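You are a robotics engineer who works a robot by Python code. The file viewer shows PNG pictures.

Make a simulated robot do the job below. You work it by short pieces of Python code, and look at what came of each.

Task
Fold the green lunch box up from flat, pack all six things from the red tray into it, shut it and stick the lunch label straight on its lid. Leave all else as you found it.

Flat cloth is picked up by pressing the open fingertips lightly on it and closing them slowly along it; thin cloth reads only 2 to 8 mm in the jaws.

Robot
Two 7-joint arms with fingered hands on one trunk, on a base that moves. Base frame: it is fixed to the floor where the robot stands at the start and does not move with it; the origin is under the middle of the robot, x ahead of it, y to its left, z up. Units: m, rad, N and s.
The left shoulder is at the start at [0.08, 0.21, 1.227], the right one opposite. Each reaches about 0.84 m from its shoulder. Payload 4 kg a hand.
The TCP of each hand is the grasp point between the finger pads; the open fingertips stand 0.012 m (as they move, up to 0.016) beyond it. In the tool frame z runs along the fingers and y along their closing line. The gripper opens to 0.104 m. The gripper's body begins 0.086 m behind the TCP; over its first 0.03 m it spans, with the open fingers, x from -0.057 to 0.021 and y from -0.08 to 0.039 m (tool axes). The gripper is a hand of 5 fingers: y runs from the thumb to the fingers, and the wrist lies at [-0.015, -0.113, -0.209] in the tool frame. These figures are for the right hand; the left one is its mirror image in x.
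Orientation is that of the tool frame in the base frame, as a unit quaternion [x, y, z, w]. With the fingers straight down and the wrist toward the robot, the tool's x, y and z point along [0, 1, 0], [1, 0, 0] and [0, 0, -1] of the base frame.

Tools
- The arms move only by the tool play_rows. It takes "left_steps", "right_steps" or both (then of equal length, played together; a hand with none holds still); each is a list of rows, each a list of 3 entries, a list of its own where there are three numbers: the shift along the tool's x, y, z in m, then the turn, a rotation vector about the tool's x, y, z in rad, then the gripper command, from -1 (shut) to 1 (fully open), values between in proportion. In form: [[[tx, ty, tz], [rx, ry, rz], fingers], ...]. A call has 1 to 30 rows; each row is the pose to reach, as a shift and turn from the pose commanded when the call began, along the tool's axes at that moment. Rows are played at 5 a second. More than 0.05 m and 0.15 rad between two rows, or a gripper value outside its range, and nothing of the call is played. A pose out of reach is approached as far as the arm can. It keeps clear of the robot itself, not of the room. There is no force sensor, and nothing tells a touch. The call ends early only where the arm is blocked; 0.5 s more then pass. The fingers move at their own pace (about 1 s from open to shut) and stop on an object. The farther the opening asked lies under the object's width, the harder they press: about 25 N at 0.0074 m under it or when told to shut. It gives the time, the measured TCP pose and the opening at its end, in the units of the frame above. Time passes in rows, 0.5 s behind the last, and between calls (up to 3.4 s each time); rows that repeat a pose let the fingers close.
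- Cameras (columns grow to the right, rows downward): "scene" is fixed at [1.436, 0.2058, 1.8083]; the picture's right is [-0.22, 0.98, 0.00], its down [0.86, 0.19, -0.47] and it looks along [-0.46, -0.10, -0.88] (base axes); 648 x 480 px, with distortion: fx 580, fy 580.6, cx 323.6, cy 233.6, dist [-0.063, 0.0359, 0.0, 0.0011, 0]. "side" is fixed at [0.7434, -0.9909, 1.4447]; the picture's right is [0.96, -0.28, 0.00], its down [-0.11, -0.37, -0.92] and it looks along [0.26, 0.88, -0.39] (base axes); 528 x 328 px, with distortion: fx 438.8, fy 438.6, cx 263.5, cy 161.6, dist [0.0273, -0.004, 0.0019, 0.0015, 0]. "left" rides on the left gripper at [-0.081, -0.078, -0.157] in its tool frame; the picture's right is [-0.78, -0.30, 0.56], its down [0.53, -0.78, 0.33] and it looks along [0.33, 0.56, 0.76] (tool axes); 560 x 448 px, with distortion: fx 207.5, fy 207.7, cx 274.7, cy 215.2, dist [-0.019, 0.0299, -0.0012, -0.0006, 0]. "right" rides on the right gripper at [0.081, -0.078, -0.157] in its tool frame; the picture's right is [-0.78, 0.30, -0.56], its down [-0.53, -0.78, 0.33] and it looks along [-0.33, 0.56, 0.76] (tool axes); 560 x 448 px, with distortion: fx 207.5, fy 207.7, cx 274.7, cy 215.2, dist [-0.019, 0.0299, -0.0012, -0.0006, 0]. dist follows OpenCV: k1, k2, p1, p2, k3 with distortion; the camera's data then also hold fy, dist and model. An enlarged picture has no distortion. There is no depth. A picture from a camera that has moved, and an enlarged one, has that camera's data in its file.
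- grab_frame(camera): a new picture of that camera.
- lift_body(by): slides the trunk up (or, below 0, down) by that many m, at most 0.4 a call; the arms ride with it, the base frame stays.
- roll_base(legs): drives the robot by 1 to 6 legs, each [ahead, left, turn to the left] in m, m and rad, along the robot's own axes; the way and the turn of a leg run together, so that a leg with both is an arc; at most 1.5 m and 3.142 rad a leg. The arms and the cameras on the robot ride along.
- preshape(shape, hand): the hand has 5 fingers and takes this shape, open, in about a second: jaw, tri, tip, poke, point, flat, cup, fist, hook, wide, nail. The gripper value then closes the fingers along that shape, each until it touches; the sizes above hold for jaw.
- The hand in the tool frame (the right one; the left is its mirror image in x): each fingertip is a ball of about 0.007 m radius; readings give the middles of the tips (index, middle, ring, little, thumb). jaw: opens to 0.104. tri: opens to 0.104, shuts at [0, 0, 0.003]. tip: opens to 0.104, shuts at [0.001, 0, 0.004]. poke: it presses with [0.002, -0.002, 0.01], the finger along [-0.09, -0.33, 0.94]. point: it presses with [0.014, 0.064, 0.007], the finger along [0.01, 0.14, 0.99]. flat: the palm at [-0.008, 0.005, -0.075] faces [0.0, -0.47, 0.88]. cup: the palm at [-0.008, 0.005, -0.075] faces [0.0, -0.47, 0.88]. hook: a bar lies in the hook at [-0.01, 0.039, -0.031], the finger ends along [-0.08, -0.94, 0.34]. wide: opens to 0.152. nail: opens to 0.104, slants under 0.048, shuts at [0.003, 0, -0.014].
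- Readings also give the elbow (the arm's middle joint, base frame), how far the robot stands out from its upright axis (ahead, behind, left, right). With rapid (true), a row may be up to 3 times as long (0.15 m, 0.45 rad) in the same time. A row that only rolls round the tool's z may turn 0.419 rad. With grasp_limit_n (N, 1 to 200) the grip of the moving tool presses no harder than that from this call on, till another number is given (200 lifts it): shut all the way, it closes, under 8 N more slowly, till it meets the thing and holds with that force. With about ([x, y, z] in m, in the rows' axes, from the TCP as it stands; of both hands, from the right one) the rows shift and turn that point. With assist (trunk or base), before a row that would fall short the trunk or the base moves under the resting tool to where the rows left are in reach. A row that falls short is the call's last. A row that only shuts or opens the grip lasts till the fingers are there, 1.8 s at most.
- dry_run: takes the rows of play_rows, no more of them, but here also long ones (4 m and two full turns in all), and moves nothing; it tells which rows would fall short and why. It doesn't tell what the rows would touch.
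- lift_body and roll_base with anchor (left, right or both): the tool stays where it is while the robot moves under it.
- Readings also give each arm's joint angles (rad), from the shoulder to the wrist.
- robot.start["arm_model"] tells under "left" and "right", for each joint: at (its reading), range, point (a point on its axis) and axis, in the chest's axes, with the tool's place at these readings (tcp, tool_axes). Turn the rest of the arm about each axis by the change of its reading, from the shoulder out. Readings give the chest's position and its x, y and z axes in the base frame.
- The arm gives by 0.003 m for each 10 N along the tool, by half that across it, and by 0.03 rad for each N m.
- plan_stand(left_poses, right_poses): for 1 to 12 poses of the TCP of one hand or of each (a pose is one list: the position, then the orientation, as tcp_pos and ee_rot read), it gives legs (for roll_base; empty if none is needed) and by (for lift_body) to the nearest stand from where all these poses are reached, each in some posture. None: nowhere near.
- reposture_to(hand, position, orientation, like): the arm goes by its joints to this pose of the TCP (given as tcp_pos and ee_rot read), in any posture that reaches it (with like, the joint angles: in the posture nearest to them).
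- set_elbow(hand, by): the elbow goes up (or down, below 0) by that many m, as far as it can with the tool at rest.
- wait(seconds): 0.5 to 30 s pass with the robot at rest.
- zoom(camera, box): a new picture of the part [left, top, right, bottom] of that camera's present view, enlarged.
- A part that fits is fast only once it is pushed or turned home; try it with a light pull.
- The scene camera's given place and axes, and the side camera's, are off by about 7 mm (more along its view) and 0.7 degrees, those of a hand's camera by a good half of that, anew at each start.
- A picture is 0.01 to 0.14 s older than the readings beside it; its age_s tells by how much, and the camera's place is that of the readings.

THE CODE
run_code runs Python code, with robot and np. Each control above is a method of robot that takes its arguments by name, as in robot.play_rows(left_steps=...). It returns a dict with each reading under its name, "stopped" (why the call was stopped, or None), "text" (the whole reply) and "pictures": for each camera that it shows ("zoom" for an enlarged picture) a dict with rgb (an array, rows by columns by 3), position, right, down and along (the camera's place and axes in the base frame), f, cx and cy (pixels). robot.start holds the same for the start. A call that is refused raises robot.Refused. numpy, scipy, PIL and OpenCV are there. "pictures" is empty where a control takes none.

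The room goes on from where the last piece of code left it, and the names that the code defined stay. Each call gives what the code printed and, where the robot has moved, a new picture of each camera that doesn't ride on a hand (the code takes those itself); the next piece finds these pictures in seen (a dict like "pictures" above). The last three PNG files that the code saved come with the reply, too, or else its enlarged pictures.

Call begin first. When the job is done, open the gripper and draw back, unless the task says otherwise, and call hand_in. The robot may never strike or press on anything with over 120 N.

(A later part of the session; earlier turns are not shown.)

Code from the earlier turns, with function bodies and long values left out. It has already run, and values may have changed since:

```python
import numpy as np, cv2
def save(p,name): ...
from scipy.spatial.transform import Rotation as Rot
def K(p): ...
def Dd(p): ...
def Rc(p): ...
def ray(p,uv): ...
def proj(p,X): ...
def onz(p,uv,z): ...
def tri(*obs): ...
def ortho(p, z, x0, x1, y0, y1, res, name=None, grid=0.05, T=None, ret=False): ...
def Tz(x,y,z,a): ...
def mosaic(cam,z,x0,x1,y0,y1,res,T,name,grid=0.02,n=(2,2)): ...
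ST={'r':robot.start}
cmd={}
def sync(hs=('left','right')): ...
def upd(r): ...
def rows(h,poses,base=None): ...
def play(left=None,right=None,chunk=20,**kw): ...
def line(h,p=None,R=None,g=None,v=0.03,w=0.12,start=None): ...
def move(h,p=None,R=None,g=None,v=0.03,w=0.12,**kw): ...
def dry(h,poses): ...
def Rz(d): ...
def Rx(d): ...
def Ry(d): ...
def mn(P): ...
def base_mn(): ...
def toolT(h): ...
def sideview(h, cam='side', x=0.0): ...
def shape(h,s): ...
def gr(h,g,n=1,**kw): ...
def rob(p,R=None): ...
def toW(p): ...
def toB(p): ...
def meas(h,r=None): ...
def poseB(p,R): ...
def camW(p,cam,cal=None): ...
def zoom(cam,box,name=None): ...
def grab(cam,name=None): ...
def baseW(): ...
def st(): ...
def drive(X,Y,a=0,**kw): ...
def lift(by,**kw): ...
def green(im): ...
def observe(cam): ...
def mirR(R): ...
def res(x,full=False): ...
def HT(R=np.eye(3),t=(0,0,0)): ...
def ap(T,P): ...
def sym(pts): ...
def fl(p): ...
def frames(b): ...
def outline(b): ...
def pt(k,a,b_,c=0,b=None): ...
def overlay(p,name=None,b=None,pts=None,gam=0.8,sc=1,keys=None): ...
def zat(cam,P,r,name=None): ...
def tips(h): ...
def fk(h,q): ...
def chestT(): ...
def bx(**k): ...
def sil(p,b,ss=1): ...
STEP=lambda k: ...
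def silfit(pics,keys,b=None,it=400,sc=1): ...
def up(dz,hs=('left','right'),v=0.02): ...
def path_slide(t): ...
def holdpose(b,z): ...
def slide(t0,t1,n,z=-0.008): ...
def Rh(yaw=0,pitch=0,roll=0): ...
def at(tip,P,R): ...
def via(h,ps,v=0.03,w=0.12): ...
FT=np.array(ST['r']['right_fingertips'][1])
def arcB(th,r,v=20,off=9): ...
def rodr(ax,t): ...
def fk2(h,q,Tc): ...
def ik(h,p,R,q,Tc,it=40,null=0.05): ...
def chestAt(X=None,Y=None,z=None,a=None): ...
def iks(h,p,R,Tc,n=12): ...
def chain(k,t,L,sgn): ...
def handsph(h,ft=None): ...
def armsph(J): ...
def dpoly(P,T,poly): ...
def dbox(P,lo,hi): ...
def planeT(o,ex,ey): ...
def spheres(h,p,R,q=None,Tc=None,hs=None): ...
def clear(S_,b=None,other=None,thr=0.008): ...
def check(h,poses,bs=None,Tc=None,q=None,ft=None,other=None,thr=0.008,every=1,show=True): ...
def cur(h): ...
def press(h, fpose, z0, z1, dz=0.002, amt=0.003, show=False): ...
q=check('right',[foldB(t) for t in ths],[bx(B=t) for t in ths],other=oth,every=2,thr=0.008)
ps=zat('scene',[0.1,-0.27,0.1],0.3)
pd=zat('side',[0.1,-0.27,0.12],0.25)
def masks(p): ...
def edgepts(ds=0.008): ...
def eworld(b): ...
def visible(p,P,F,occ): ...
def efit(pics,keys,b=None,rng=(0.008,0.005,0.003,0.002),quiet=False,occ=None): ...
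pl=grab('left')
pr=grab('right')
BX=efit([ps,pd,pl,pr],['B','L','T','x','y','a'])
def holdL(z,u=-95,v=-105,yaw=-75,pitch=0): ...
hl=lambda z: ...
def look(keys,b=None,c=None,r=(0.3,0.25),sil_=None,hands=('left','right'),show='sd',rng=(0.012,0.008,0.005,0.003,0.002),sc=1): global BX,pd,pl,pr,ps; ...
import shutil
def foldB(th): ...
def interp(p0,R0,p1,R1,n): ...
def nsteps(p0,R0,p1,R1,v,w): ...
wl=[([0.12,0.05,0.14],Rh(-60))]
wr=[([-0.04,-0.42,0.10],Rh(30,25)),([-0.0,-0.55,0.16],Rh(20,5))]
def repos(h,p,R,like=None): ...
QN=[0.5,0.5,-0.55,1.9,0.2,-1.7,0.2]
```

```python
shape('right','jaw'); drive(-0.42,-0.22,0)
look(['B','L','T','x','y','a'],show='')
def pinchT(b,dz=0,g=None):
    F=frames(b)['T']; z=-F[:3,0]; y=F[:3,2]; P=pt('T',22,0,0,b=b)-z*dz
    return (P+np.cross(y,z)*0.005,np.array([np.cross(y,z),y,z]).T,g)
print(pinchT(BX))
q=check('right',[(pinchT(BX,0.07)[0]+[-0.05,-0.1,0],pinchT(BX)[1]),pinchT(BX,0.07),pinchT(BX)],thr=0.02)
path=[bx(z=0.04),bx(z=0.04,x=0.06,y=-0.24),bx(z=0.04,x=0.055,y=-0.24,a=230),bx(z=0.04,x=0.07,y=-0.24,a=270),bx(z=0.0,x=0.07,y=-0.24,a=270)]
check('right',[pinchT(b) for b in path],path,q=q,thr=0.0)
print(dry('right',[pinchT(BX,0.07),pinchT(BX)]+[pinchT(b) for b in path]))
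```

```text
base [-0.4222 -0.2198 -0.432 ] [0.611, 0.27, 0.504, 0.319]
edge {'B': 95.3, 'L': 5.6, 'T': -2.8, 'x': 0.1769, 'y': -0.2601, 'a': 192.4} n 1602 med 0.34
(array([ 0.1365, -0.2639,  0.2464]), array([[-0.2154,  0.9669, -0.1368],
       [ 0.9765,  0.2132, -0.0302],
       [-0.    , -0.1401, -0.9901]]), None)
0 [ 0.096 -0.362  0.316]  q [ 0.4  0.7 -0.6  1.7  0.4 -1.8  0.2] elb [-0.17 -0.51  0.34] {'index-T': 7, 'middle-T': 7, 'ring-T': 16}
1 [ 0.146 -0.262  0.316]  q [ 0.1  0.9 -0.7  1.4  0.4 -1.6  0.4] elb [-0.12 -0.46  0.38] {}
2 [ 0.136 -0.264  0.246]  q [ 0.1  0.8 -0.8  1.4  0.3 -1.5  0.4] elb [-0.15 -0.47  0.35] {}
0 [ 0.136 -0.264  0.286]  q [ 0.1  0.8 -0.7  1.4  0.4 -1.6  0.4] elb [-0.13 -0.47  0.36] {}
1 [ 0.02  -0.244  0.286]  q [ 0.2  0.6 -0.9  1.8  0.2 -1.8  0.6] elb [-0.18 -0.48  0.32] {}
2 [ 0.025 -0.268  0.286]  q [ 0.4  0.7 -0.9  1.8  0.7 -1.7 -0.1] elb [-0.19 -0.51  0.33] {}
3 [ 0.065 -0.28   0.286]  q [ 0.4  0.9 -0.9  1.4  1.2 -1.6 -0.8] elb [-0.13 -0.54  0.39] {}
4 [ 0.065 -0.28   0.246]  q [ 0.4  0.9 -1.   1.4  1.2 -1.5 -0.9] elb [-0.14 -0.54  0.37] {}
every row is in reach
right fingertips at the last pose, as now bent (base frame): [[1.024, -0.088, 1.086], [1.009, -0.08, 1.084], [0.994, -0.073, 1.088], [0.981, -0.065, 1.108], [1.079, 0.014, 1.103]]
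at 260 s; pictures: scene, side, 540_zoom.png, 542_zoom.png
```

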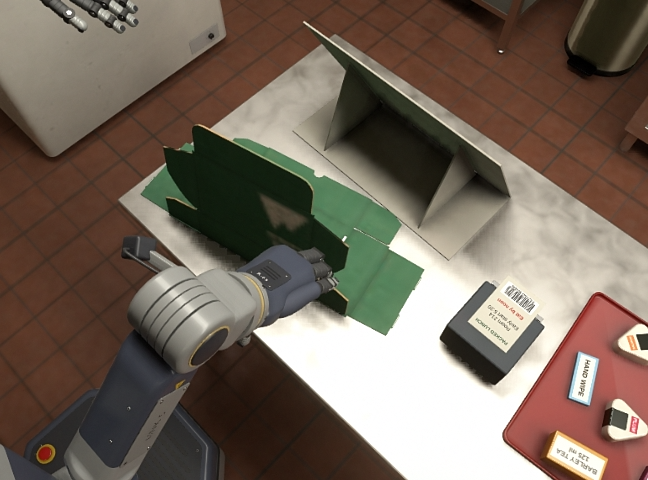

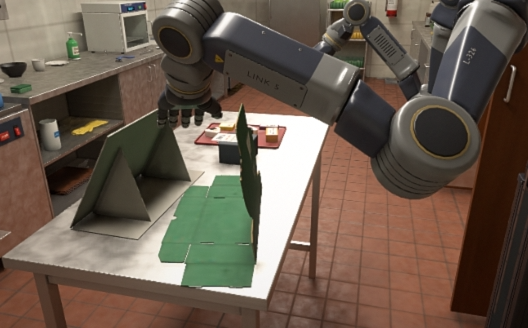

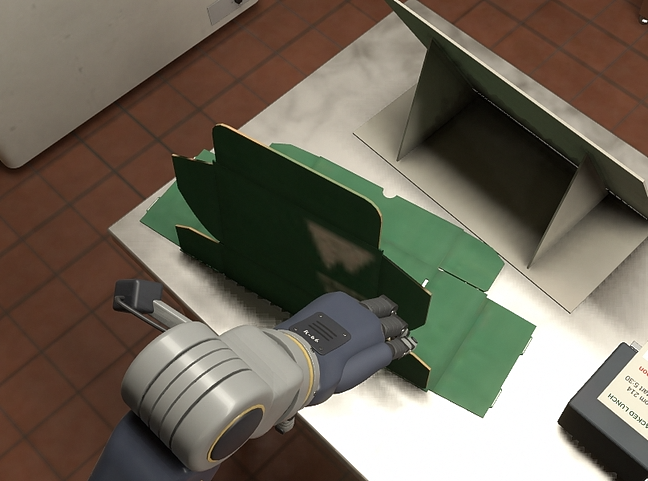

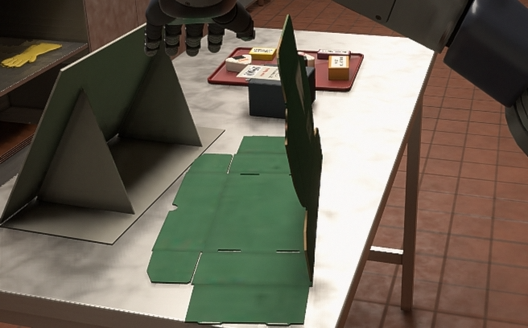

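```python
P0=pinchT(BX)
play(right=via('right',[([cmd['right'][0][0],cmd['right'][0][1],0.345],cmd['right'][1]),pinchT(BX,0.095,0.0)])); sync(['right'])
play(right=via('right',[pinchT(BX,0.0)],v=0.02))
print(gr('right',-1,grasp_limit_n=18)); print(gr('right',-1,2))
Bg=dict(BX)
play(right=via('right',[pinchT(bx(z=0.04))],v=0.01)); st()
look(['x','y','z','a','rx','ry','B','L','T'],bx(z=0.04),sil_=['z','ry','x'],show='sd')
```

```text
(0.0001, [[0.005, 0.0035, 0.0028], [-0.0112, 0.0028, 0.0043], [-0.0282, 0.0003, -0.0003], [-0.0422, 0.002, -0.012], [0.0012, -0.0086, 0.0024]])
(0.0001, [[0.0064, 0.0035, 0.0043], [-0.0112, 0.002, 0.0042], [-0.0266, 0.0012, 0.0], [-0.0422, 0.002, -0.012], [0.0012, -0.0086, 0.0024]])
t 268.5 base [-0.4224 -0.2197 -0.432 ] chest z 0.574
left [0.0954 0.0908 0.3306] err [-0.  -0.1  0.7] rot 0.0 open 0.0961 q [ 1.04  1.06 -0.96  1.36  1.43 -1.58 -0.92] elb [-0.23  0.22  0.42]
right [ 0.136  -0.2654  0.2869] err [-0.4 -1.5  0.5] rot 0.003 open 0.0001 q [ 0.1   0.81 -0.67  1.44  0.32 -1.59  0.39] elb [-0.14 -0.47  0.36]
sil {'z': 0.0037, 'ry': -5.9, 'x': 0.1637} cost 12575
edge {'x': 0.1666, 'y': -0.2567, 'z': 0.0031, 'a': 189.0, 'rx': -1.1, 'ry': -3.4, 'B': 88.3, 'L': 22.2, 'T': -8.0} n 935 med 0.73
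at 269 s; pictures: scene, side, s.png, d.png
```

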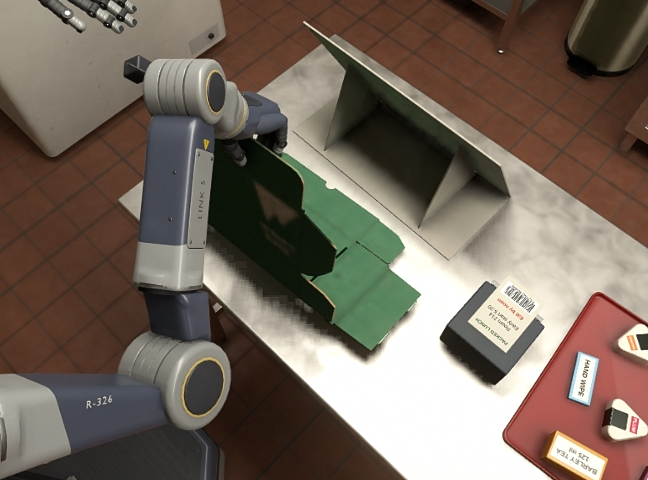

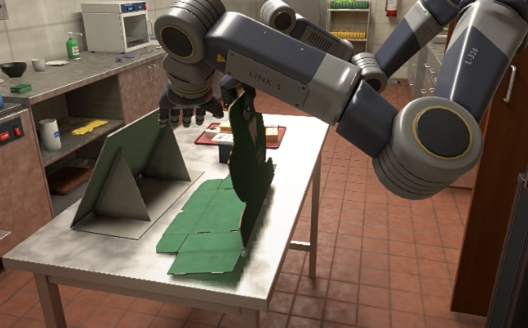

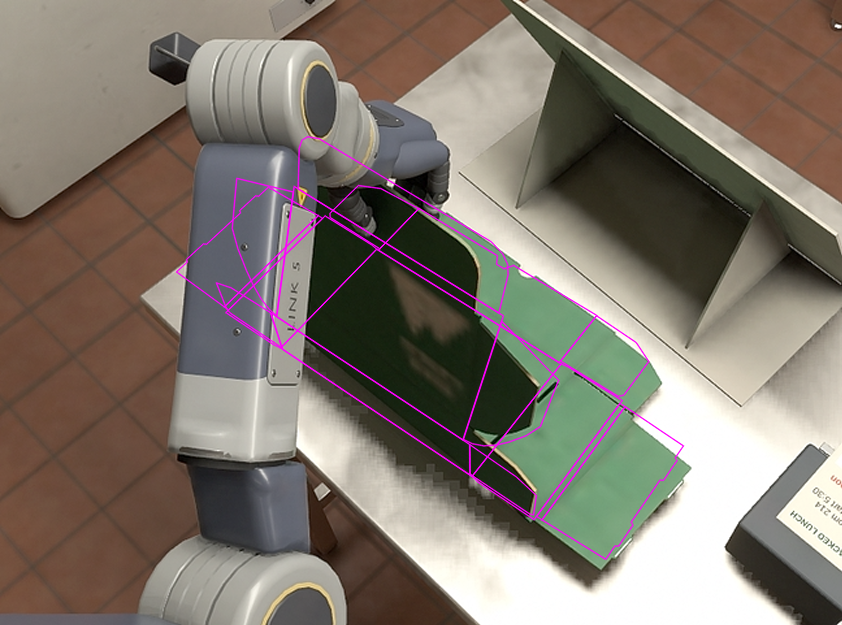

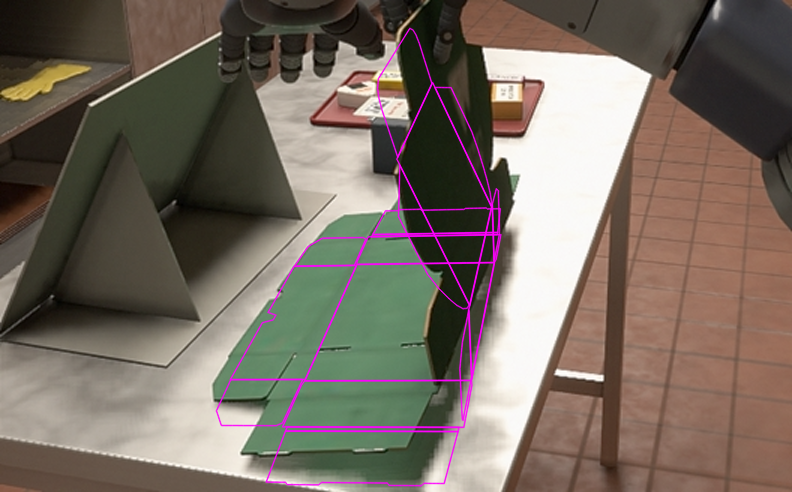

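```python
b=dict(Bg); b.update(z=0.03,ry=-10,a=183,x=0.165)
b=silfit([ps,pd,pl],['x','y','z','a','rx','ry'],b,it=500)
BX=efit([ps,pd,pl,pr],['x','y','z','a','rx','ry','B','L','T'],b,rng=(0.012,0.008,0.005,0.003,0.002))
print('min z',min(P[:,2].min() for P in outline(BX).values()))
overlay(ps,'s.png',sc=1.3);overlay(pd,'d.png',sc=1.5);overlay(pr,'r.png',sc=1.5);
```

```text
sil {'x': 0.1689, 'y': -0.2718, 'z': 0.0113, 'a': 183.5, 'rx': 1.8, 'ry': -3.0} cost 11378
edge {'x': 0.1702, 'y': -0.2718, 'z': 0.029, 'a': 182.9, 'rx': 1.1, 'ry': -9.1, 'B': 89.6, 'L': 2.2, 'T': -2.7} n 1365 med 0.38
min z 0.003053484743350307
at 269 s; pictures: s.png, d.png, r.png
```

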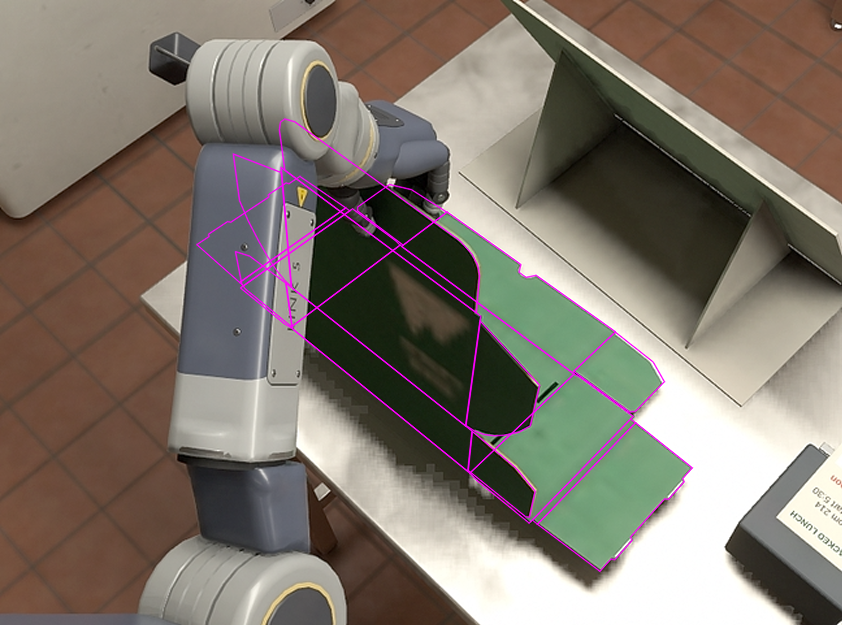

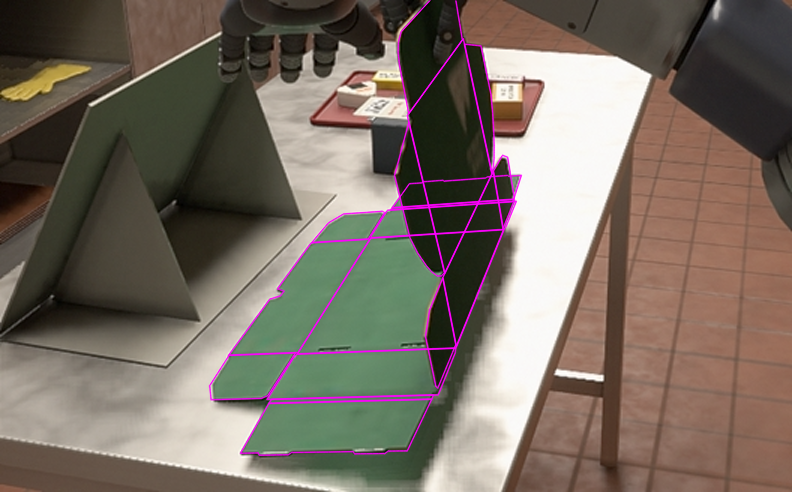

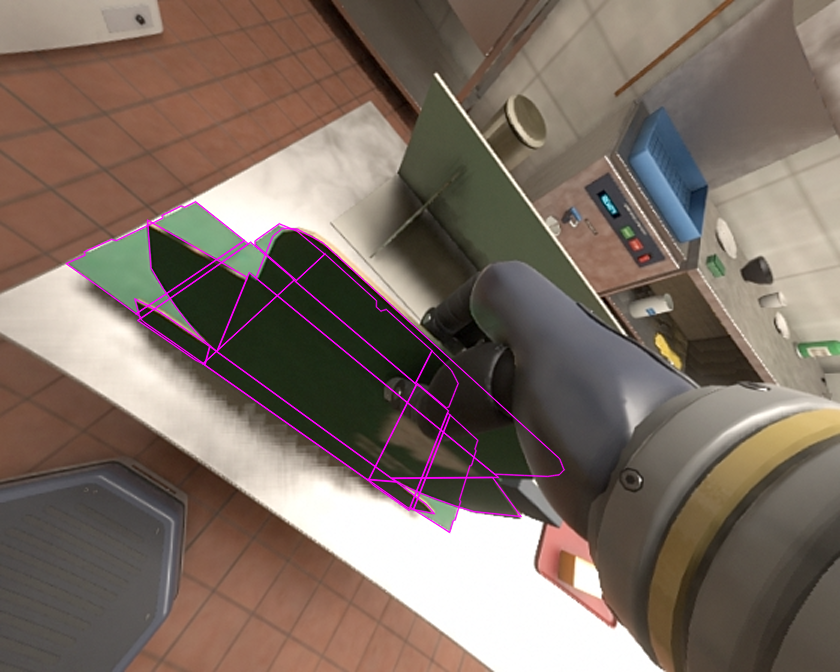

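```python
def carrier(h,b0):
    G=np.linalg.inv(frames(b0)['base'])@HT(cmd[h][1],cmd[h][0])
    def f(b): T=frames(b)['base']@G; return (T[:3,3],T[:3,:3])
    return f
cf=carrier('right',BX)
path=[bx(z=0.055),bx(z=0.055,x=0.06,y=-0.25),bx(z=0.055,x=0.055,y=-0.25,a=230),bx(z=0.055,x=0.068,y=-0.25,a=270)]
check('right',[cf(b) for b in path],path,thr=0.0,other=cur('left'))
for b in path: O_=np.vstack(list(outline(b).values())); print(O_.min(0),O_.max(0))
print(dry('right',[cf(b) for b in path]))
move('left',[0.03,0.15,0.33],Rh(-50))
play(right=via('right',[cf(b) for b in path],v=0.012,w=0.05)); st()
look(['x','y','z','a','rx','ry','B','L','T'],path[-1],sil_=['x','y','a'],show='sd')
```

```text
0 [ 0.136 -0.264  0.312]  q [ 0.1  0.9 -0.7  1.4  0.4 -1.6  0.4] elb [-0.13 -0.46  0.37] {'index-T': -4, 'middle-T': -4, 'ring-T': -3, 'thumb-T': -2}
1 [ 0.026 -0.242  0.312]  q [ 0.1  0.7 -0.8  1.8  0.3 -1.8  0.6] elb [-0.16 -0.47  0.34] {'index-T': -4, 'middle-T': -4, 'ring-T': -3, 'thumb-T': -2}
2 [ 0.026 -0.269  0.312]  q [ 0.3  0.7 -0.8  1.8  0.8 -1.7 -0.3] elb [-0.17 -0.5   0.34] {'index-T': -4, 'middle-T': -4, 'ring-T': -3, 'thumb-T': -2}
3 [ 0.058 -0.283  0.312]  q [ 0.4  1.  -0.9  1.4  1.3 -1.7 -1. ] elb [-0.12 -0.53  0.4 ] {'index-T': -4, 'middle-T': -4, 'ring-T': -3, 'thumb-T': -2}
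[ 0.0804 -0.5512  0.029 ] [0.3265 0.0076 0.3595]
[-0.0298 -0.5294  0.029 ] [0.2163 0.0294 0.3595]
[-0.2019 -0.4809  0.029 ] [ 0.3119 -0.0191  0.3595]
[-0.209  -0.3299  0.029 ] [ 0.345  -0.0995  0.3595]
every row is in reach
right fingertips at the last pose, as now bent (base frame): [[1.06, -0.042, 1.158], [1.045, -0.034, 1.158], [1.031, -0.027, 1.163], [1.016, -0.025, 1.174], [1.06, -0.028, 1.162]]
t 279.6 base [-0.4224 -0.2197 -0.432 ] chest z 0.573
left [0.0298 0.1495 0.3299] err [-0.2 -0.5 -0.1] rot 0.004 open 0.0961 q [ 1.31  0.95 -0.94  1.55  1.38 -1.66 -0.87] elb [-0.3   0.22  0.39]
right [ 0.0571 -0.2845  0.3122] err [-1.4 -1.3 -0.2] rot 0.007 open 0.0001 q [ 0.28  0.91 -0.7   1.4   1.12 -1.84 -1.01] elb [-0.13 -0.51  0.38]
sil {'x': 0.0735, 'y': -0.2537, 'a': 267.2} cost 10377
edge {'x': 0.0732, 'y': -0.2593, 'z': 0.047, 'a': 267.0, 'rx': 1.7, 'ry': -16.3, 'B': 86.3, 'L': -2.1, 'T': 1.2} n 1258 med 0.28
at 280 s; pictures: scene, side, s.png, d.png
```

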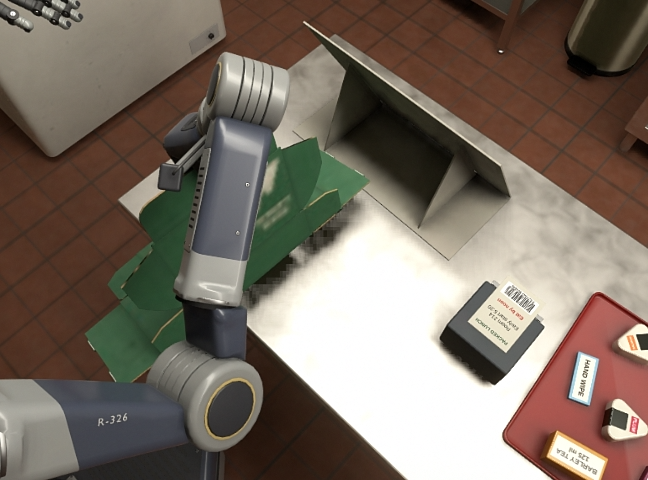

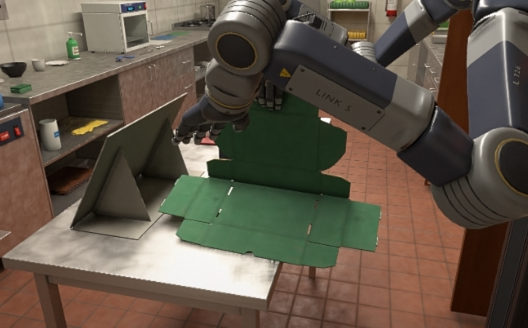

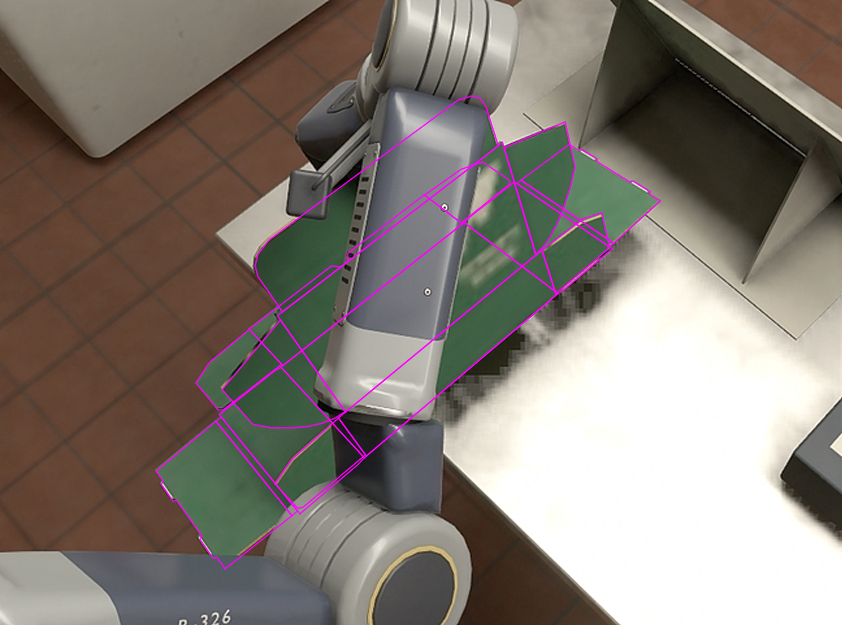

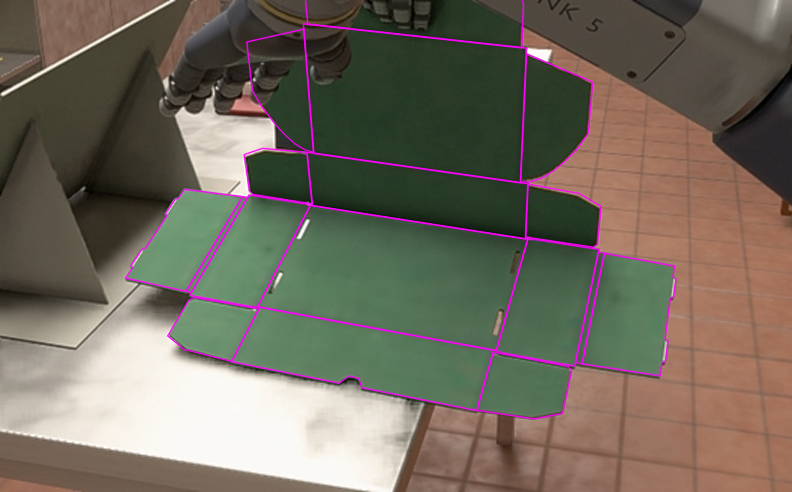

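```python
p,R=cmd['right']
play(right=via('right',[(p+[-0.003,0,-0.03],R),(p+[-0.003,0.005,-0.064],R)],v=0.008))
look(['x','y','z','a','rx','ry','B','L','T'],bx(z=0.002,ry=0,rx=0,B=96,L=2,T=0),sil_=['x','y','a'],show='d'); shutil.copy('d.png','d1.png')
print(BX)
```

```text
sil {'x': 0.0655, 'y': -0.2428, 'a': 267.7} cost 3851
edge {'x': 0.0645, 'y': -0.2432, 'z': 0.0027, 'a': 267.7, 'rx': 0.2, 'ry': -0.7, 'B': 97.9, 'L': 1.3, 'T': -0.0} n 1348 med 0.3
{'x': 0.06453299897447512, 'y': -0.2432370985721126, 'a': 267.7262460678318, 'z': 0.0026624748847345467, 'rx': 0.23287584016351248, 'ry': -0.7439818238700241, 'F': 0.0, 'B': 97.86947888013665, 'FP': 0.0, 'FN': 0.0, 'BP': 0.0, 'BN': 0.0, 'OP': 0.0, 'ON': 0.0, 'SP': 0.0, 'SN': 0.0, 'IP': 0.0, 'IN': 0.0, 'L': 1.3382971465151612, 'DP': 0.0, 'DN': 0.0, 'T': -0.002332882449332327}
at 282 s; pictures: scene, side, d.png, d1.png
```

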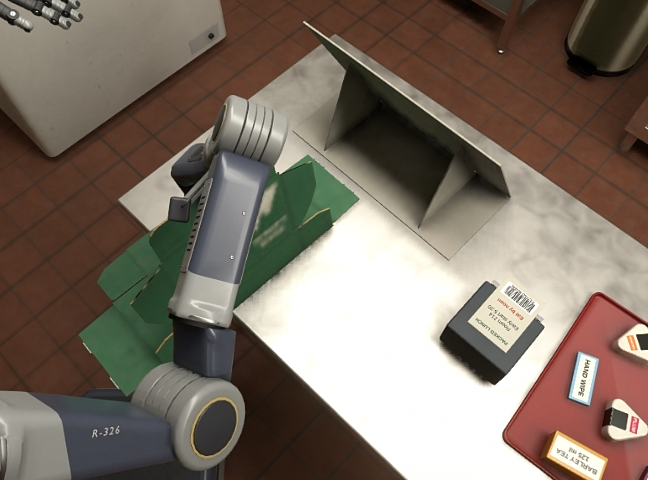

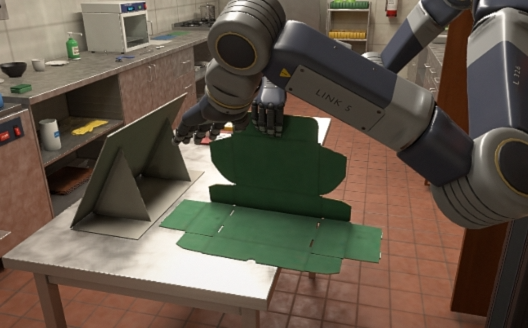

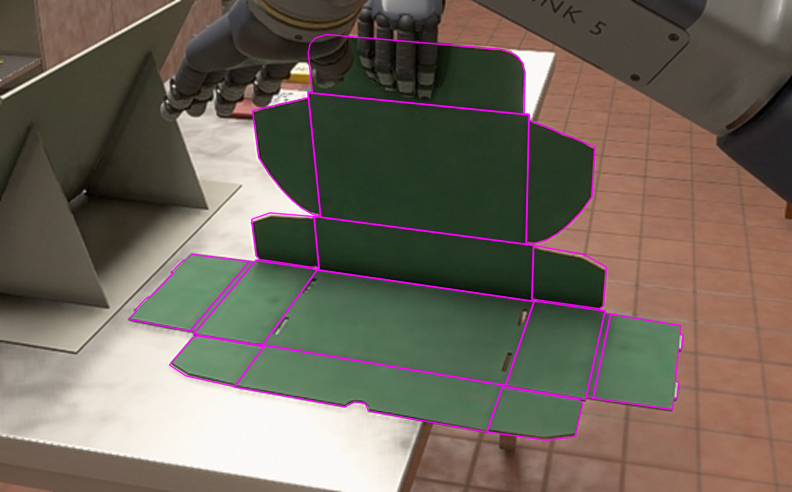

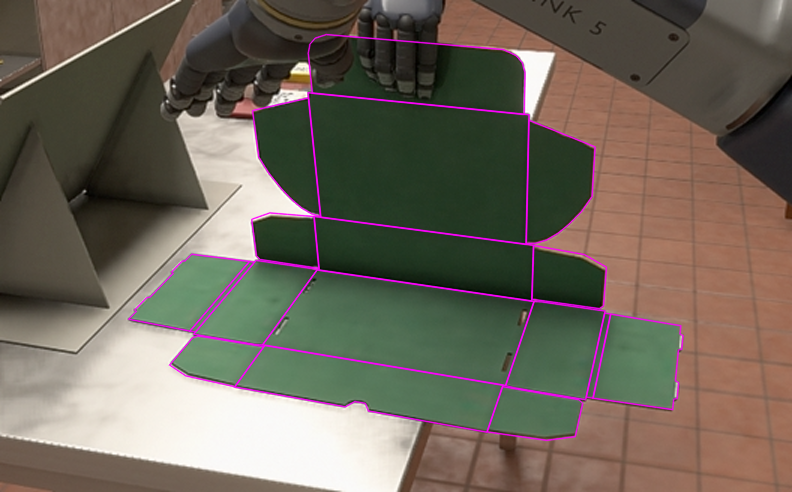

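```python
gr('right',0.0); up(0.085,('right',))
play(right=via('right',[([0.03,-0.45,0.35],Rh(60)),([0.0,-0.56,0.33],Rh(20))]))
shape('left','jaw')
look(['x','y','a','B','L','T'],bx(z=0,rx=0,ry=0),show='')
def pinchTL(b,dz=0,g=None):
    F=frames(b)['T']; z=-F[:3,0]; y=-F[:3,2]; P=pt('T',22,0,0,b=b)-z*dz
    return (P-np.cross(y,z)*0.003,np.array([np.cross(y,z),y,z]).T,g)
w=[(pinchTL(BX,0.095)[0]+[0,0.15,0],pinchTL(BX)[1],0.0),pinchTL(BX,0.095,0.0),pinchTL(BX)]
check('left',w,thr=0.02,other=cur('right')); print(dry('left',w))
```

```text
edge {'x': 0.0637, 'y': -0.244, 'a': 267.1, 'B': 99.8, 'L': -1.0, 'T': 0.4} n 1406 med 0.3
0 [ 0.059 -0.118  0.34 ]  q [ 0.7  1.  -1.   1.4  1.6 -1.6 -1. ] elb [-0.16  0.16  0.41] {}
1 [ 0.059 -0.268  0.34 ]  q [ 0.3  1.1 -1.1  1.4  1.6 -1.3 -0.8] elb [-0.1   0.09  0.43] {}
2 [ 0.059 -0.283  0.247]  q [ 0.3  0.9 -1.2  1.3  1.5 -1.2 -1. ] elb [-0.12  0.08  0.39] {}
every row is in reach
left fingertips at the last pose, as now bent (base frame): [[1.093, 0.008, 1.104], [1.08, 0.019, 1.102], [1.066, 0.029, 1.107], [1.049, 0.032, 1.125], [1.035, -0.086, 1.084]]
at 289 s; pictures: scene, side, 584_zoom.png, 586_zoom.png
```

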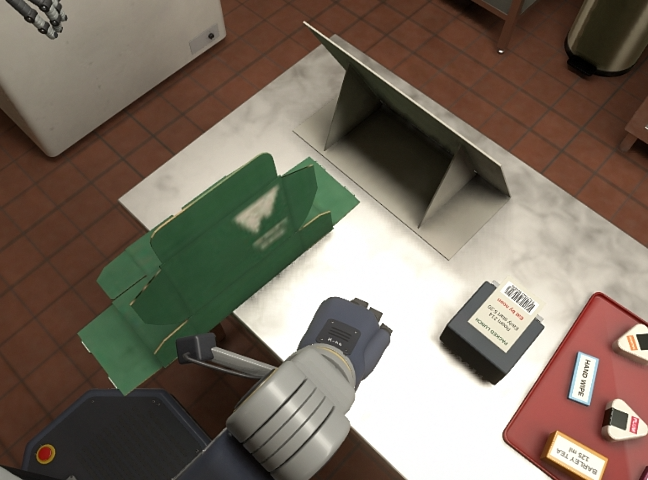

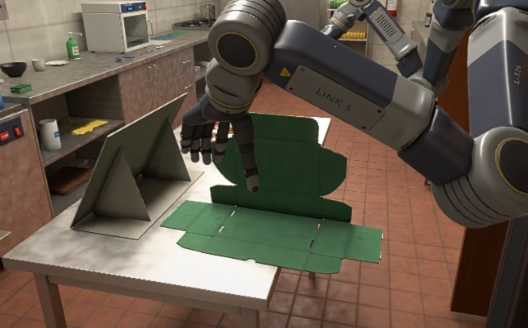

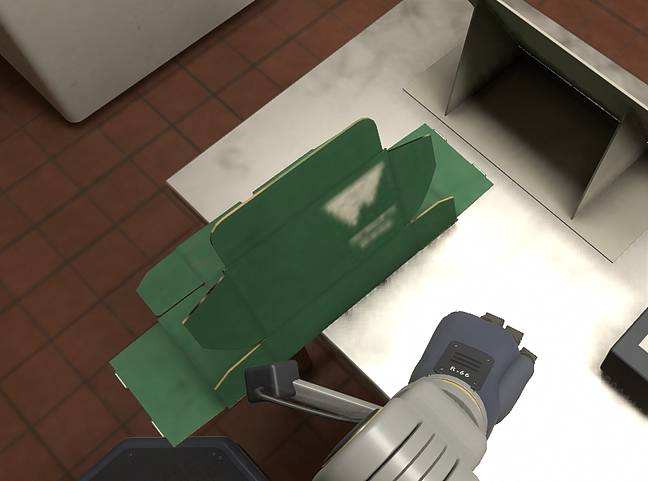

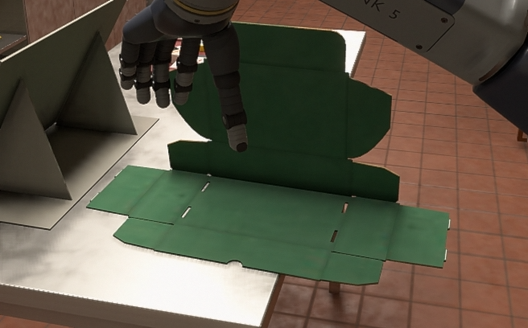

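```python
play(left=via('left',w[:2])); sync(['left']); play(left=via('left',w[2:],v=0.02))
print(gr('left',-1,grasp_limit_n=18)); gr('left',-1,2)
Bg=dict(BX); cf=carrier('left',BX)
path=[bx(z=0.07),bx(z=0.07,x=0.055,y=-0.24,a=310),bx(z=0.07,x=0.058,y=-0.218,a=351)]
check('left',[cf(b) for b in path],path,thr=-0.005,other=cur('right')); print(dry('left',[cf(b) for b in path]))
play(left=via('left',[cf(b) for b in path],v=0.01,w=0.05)); st()
look(['x','y','z','a','rx','ry','B','L','T'],bx(z=0.05,x=0.07,y=-0.218,a=360,ry=-16,B=87),sil_=['x','y','a'],show='sd')
```

```text
(0.001, [[-0.0064, 0.0048, 0.0041], [0.0094, 0.0044, 0.0018], [0.027, 0.0029, -0.0004], [0.0419, 0.0022, -0.0117], [-0.0011, -0.0078, 0.0018]])
0 [ 0.059 -0.283  0.317]  q [ 0.3  1.  -1.1  1.3  1.5 -1.3 -0.8] elb [-0.11  0.08  0.41] {'ring-T': -6, 'little-T': -7}
1 [ 0.078 -0.272  0.317]  q [ 0.4  0.9 -1.2  1.7  0.8 -1.1  0.2] elb [-0.13  0.09  0.39] {'ring-T': -6, 'little-T': -7}
2 [ 0.097 -0.227  0.317]  q [ 0.3  0.9 -1.2  1.8  0.2 -1.5  0.9] elb [-0.13  0.07  0.37] {'ring-T': -6, 'little-T': -7}
every row is in reach
left fingertips at the last pose, as now bent (base frame): [[0.994, -0.061, 1.162], [0.986, -0.072, 1.164], [0.976, -0.086, 1.166], [0.968, -0.099, 1.177], [1.001, -0.072, 1.162]]
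t 306.0 base [-0.4224 -0.2197 -0.432 ] chest z 0.572
left [ 0.0954 -0.2261  0.3148] err [-1.2  1.1 -1.7] rot 0.004 open 0.0 q [ 0.26  0.81 -1.13  1.78  0.17 -1.52  0.86] elb [-0.14  0.06  0.36]
right [-0.0005 -0.5623  0.3289] err [-0.5 -2.3 -1.1] rot 0.005 open 0.0513 q [ 1.18  0.58 -0.66  1.95  0.85 -1.79 -0.41] elb [-0.3  -0.57  0.31]
sil {'x': 0.0694, 'y': -0.2179, 'a': 352.9} cost 3933
edge {'x': 0.069, 'y': -0.2187, 'z': 0.0451, 'a': 353.0, 'rx': 0.2, 'ry': -20.9, 'B': 83.0, 'L': -3.6, 'T': 3.8} n 1446 med 0.42
at 306 s; pictures: scene, side, s.png, d.png
```

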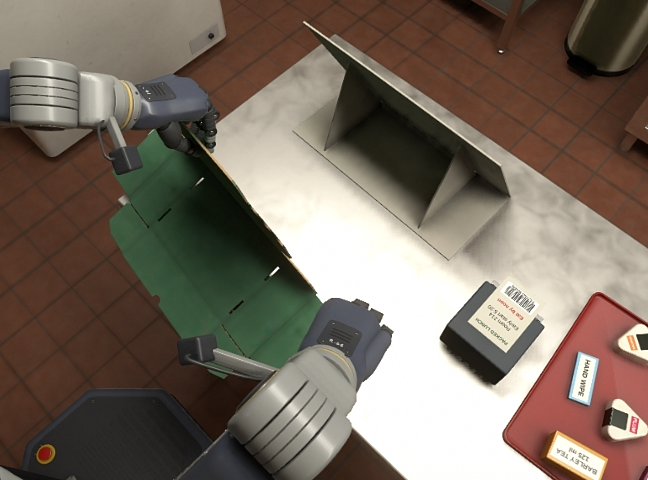

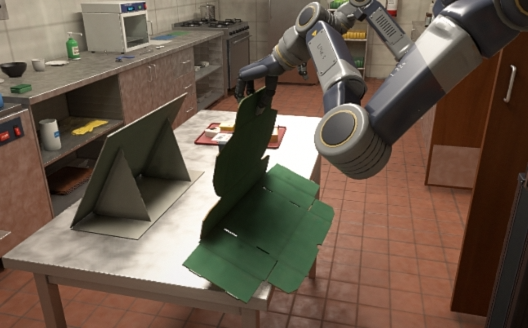

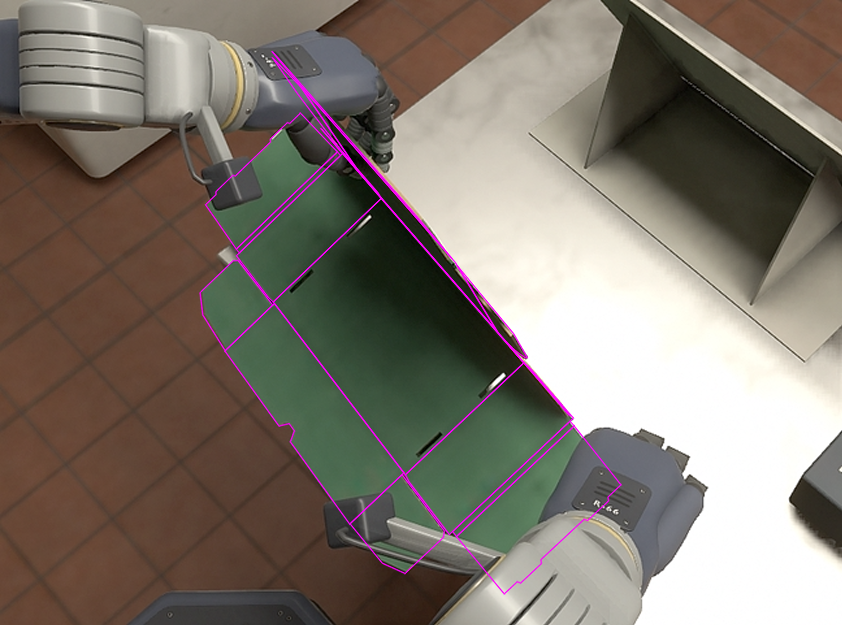

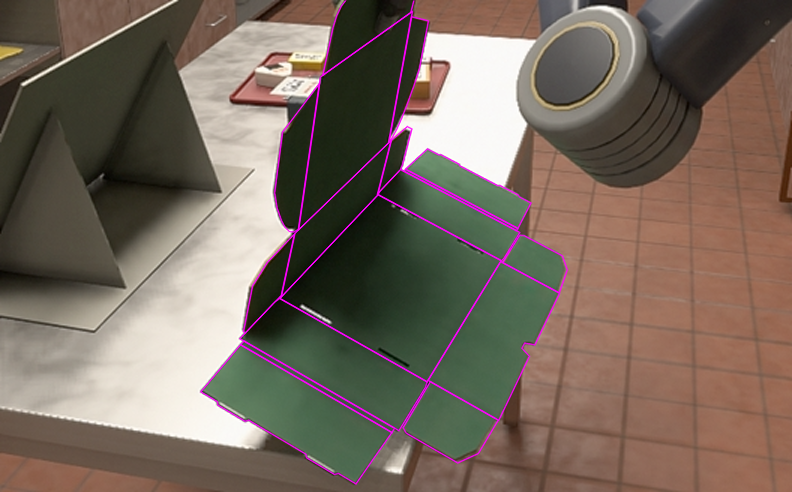

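```python
cf=carrier('left',BX); p,R=cf(bx(a=360,x=0.052,y=-0.215))
play(left=via('left',[(p,R),(p+[0,0,-0.02],R),(p+[0.012,0,-0.067],R)],v=0.008,w=0.05)); st()
look(['x','y','z','a','rx','ry','B','L','T'],bx(z=0.002,x=0.055,y=-0.215,a=360,ry=0,rx=0,B=97,L=0,T=0),sil_=['x','y','a'],show='sd')
```

```text
t 308.9 base [-0.4224 -0.2197 -0.432 ] chest z 0.572
left [ 0.0895 -0.2182  0.2487] err [-3.   1.8 -0.8] rot 0.004 open 0.0 q [ 0.3   0.67 -1.25  1.7  -0.02 -1.44  1.01] elb [-0.18  0.06  0.33]
right [-0.0005 -0.5622  0.329 ] err [-0.5 -2.2 -1. ] rot 0.005 open 0.0513 q [ 1.18  0.58 -0.66  1.95  0.85 -1.79 -0.41] elb [-0.3  -0.57  0.31]
sil {'x': 0.0469, 'y': -0.2169, 'a': 359.6} cost 4136
edge {'x': 0.0483, 'y': -0.2163, 'z': 0.0033, 'a': 359.8, 'rx': 0.1, 'ry': -1.4, 'B': 99.2, 'L': -2.3, 'T': 3.5} n 1356 med 0.3
at 309 s; pictures: scene, side, s.png, d.png
```

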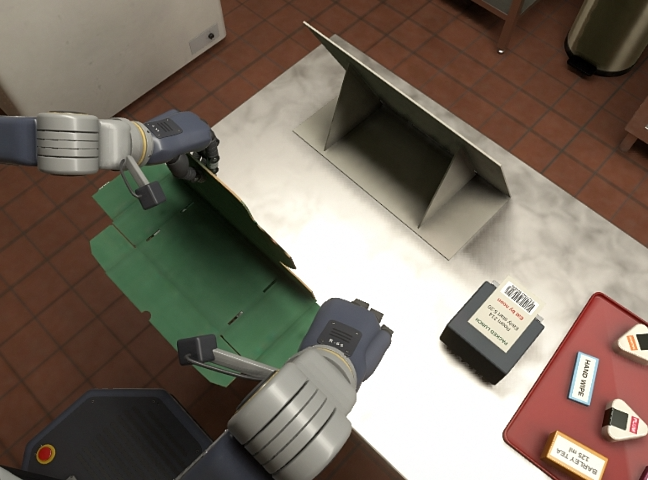

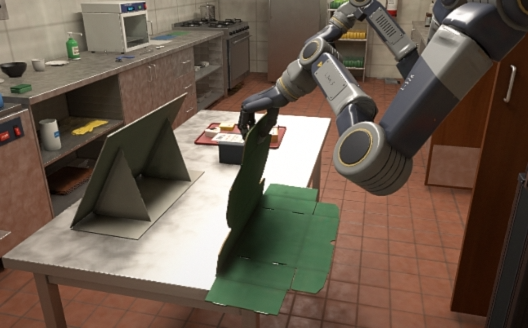

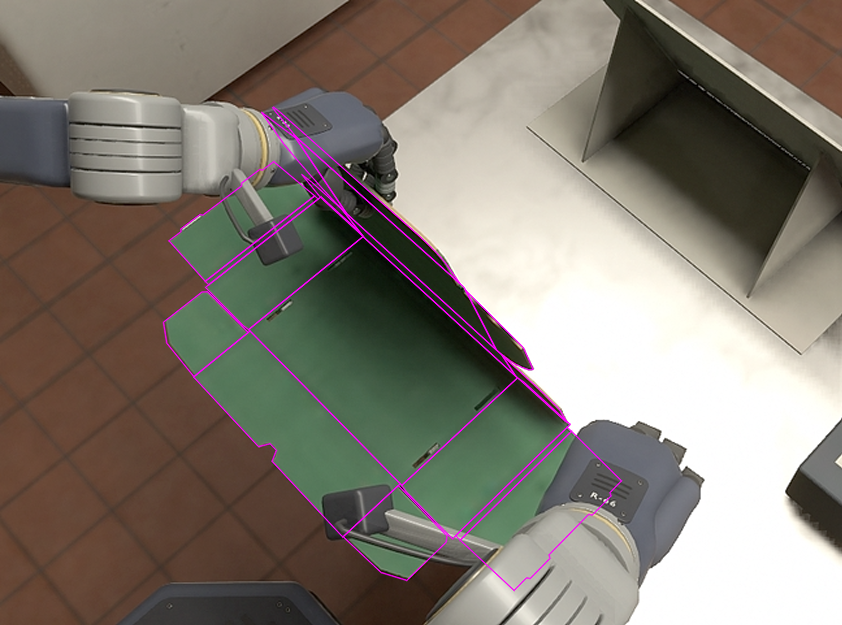

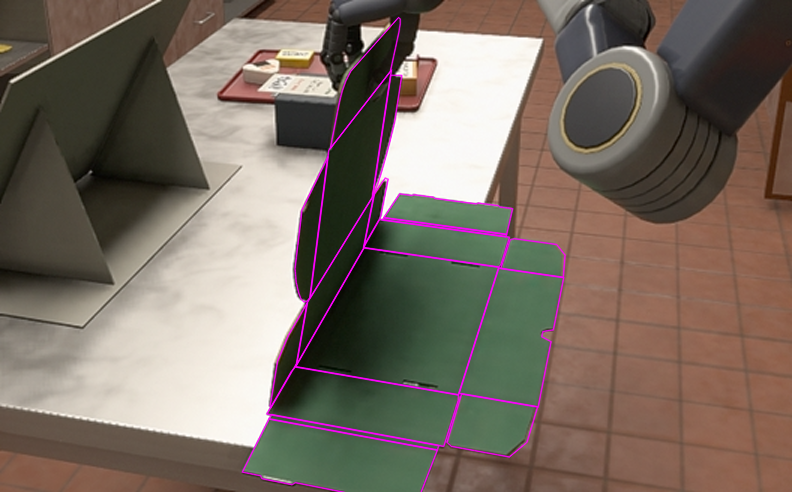

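```python
BX.update(z=0,rx=0,ry=0,L=0,T=0)
shape('right','flat'); upd(robot.wait(seconds=0.5))
def holdR(z,u=15,v=-40,yaw=70,pitch=0):
    P=pt('base',u,v); P[2]=z; return at(FT,P,Rh(yaw,pitch,0))
w=[([-0.02,-0.48,0.15],Rh(60)),holdR(0.06),holdR(0.01)]
q=check('right',w,thr=0.02,other=cur('left')); print(dry('right',w))
def pinchB(th):
    T0=frames(BX)['T']; T1=frames(bx(B=th))['T']; T=T1@np.linalg.inv(T0)@HT(cmd['left'][1],cmd['left'][0]); return T[:3,3],T[:3,:3]
wb=[pinchB(t) for t in (90,75,60,50)]
check('left',wb,[bx(B=t) for t in (90,75,60,50)],thr=0.0); print(dry('left',wb))
```

```text
0 [-0.02 -0.48  0.15]  q [ 1.2  0.2 -0.8  1.6  0.8 -1.6 -1.3] elb [-0.34 -0.49  0.28] {}
1 [ 0.017 -0.353  0.04 ]  q [ 0.8  0.3 -0.9  1.2  0.9 -1.2 -1.3] elb [-0.31 -0.49  0.28] {'little-B': 14, 'little-L': 13, 'little-DN': 20}
2 [ 0.017 -0.353 -0.01 ]  q [ 0.7  0.3 -0.9  1.   0.9 -1.  -1.4] elb [-0.3  -0.5   0.28] {'index-table': 5, 'middle-table': 1, 'ring-table': 5, 'little-table': 16, 'index-base': 3, 'middle-base': -1, 'ring-base': 3, 'little-base': 14}
every row is in reach
right fingertips at the last pose, as now bent (base frame): [[1.06, -0.069, 0.864], [1.038, -0.057, 0.86], [1.03, -0.035, 0.864], [1.035, -0.003, 0.874], [1.109, -0.066, 0.887]]
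0 [ 0.133 -0.22   0.252]  q [ 0.2  0.9 -1.1  1.4  0.3 -1.4  0.9] elb [-0.13  0.04  0.37] {'ring-T': 0, 'thumb-T': -6}
1 [ 0.197 -0.22   0.242]  q [-0.   1.1 -0.9  0.9  0.6 -1.4  0.7] elb [-0.08 -0.    0.43] {'ring-T': 0, 'thumb-T': -6}
2 [ 0.257 -0.221  0.216] IKERR 0.045 q [-0.3  1.4 -0.8  0.1  0.8 -1.2  0.3] elb [-0.06 -0.08  0.5 ] {'ring-T': 0, 'thumb-T': -6}
3 [ 0.293 -0.221  0.19 ] IKERR 0.116 q [-0.3  1.4 -0.8  0.1  0.8 -1.2  0.2] elb [-0.06 -0.08  0.5 ] {'ring-T': 0, 'thumb-T': -6}
left hand would fall short: row 3, 4 (row 3: the arm is stretched; short by 0.026 m and 0.105 rad; no clear posture reaches the last pose from here; it does with the base 0.2 m ahead and 0.0 to the left; with assist the robot looks for a place from which the rows are in reach)
left fingertips at the last pose, as now bent (base frame): [[0.824, 0.032, 1.032], [0.817, 0.021, 1.034], [0.808, 0.006, 1.036], [0.792, -0.002, 1.044], [0.83, 0.024, 1.042]]
at 310 s; pictures: scene, side
```

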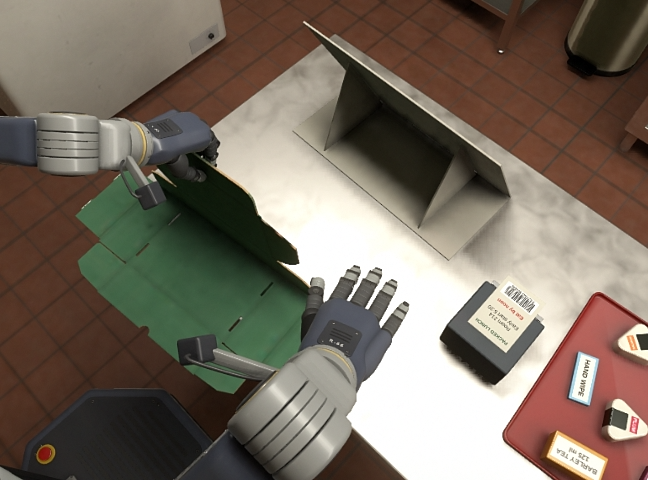

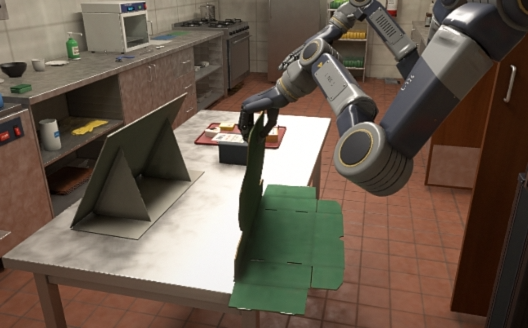

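```python
look(['x','y','z','a','rx','ry','B','L','T'],bx(a=368),sil_=['x','y','a'],show='sd'); print(ST['r']['left_fingertips'])
```

```text
sil {'x': 0.0316, 'y': -0.2197, 'a': 366.7} cost 6412
edge {'x': 0.0289, 'y': -0.2204, 'z': 0.0025, 'a': 365.8, 'rx': 0.0, 'ry': -0.5, 'B': 95.6, 'L': -2.6, 'T': 19.6} n 1285 med 0.36
[[-0.0026, 0.0053, 0.0038], [0.0098, 0.0041, 0.0017], [0.027, 0.0027, 0.0004], [0.0421, 0.0034, -0.0115], [0.0006, -0.0088, 0.002]]
at 310 s; pictures: s.png, d.png
```

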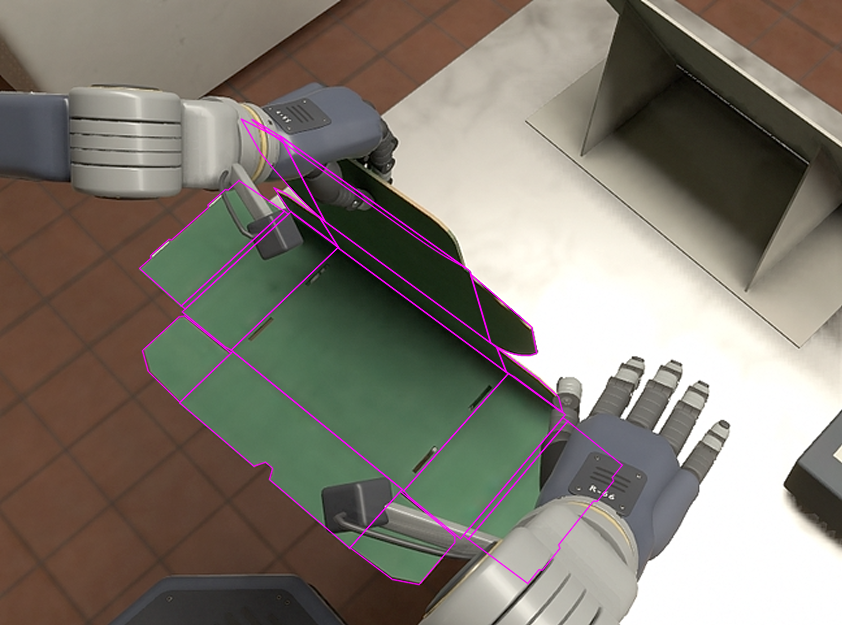

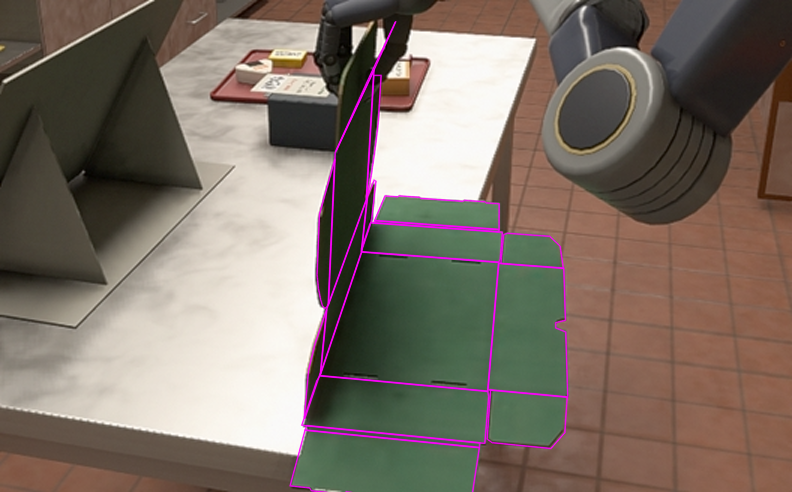

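```python
p,R=cmd['left']; R2=Rz(-5)@R; p2=p+[0.02,0.002,0]
play(left=via('left',[(p+[0,0,0.012],R),(p2+[0.004,0,0.012],R2),(p2+[0.004,0,-0.004],R2)],v=0.006)+[(p2+[0.004,0,-0.004],R2,-0.2)]*4)
look(['x','y','z','a','rx','ry','B','L','T'],bx(a=361,x=0.06,T=0,B=98,L=0),sil_=['x','y','a'],show='sd'); print(ST['r']['left_fingertips'])
```

```text
sil {'x': 0.0501, 'y': -0.2118, 'a': 361.3} cost 8387
edge {'x': 0.0453, 'y': -0.2138, 'z': 0.0021, 'a': 360.2, 'rx': 0.1, 'ry': 0.4, 'B': 94.4, 'L': -2.3, 'T': 19.3} n 1218 med 0.34
[[-0.0075, 0.0276, 0.0023], [0.0107, 0.028, 0.003], [0.0281, 0.0279, -0.0006], [0.0416, 0.0291, -0.0123], [-0.001, -0.0292, 0.0033]]
at 314 s; pictures: scene, side, s.png, d.png
```

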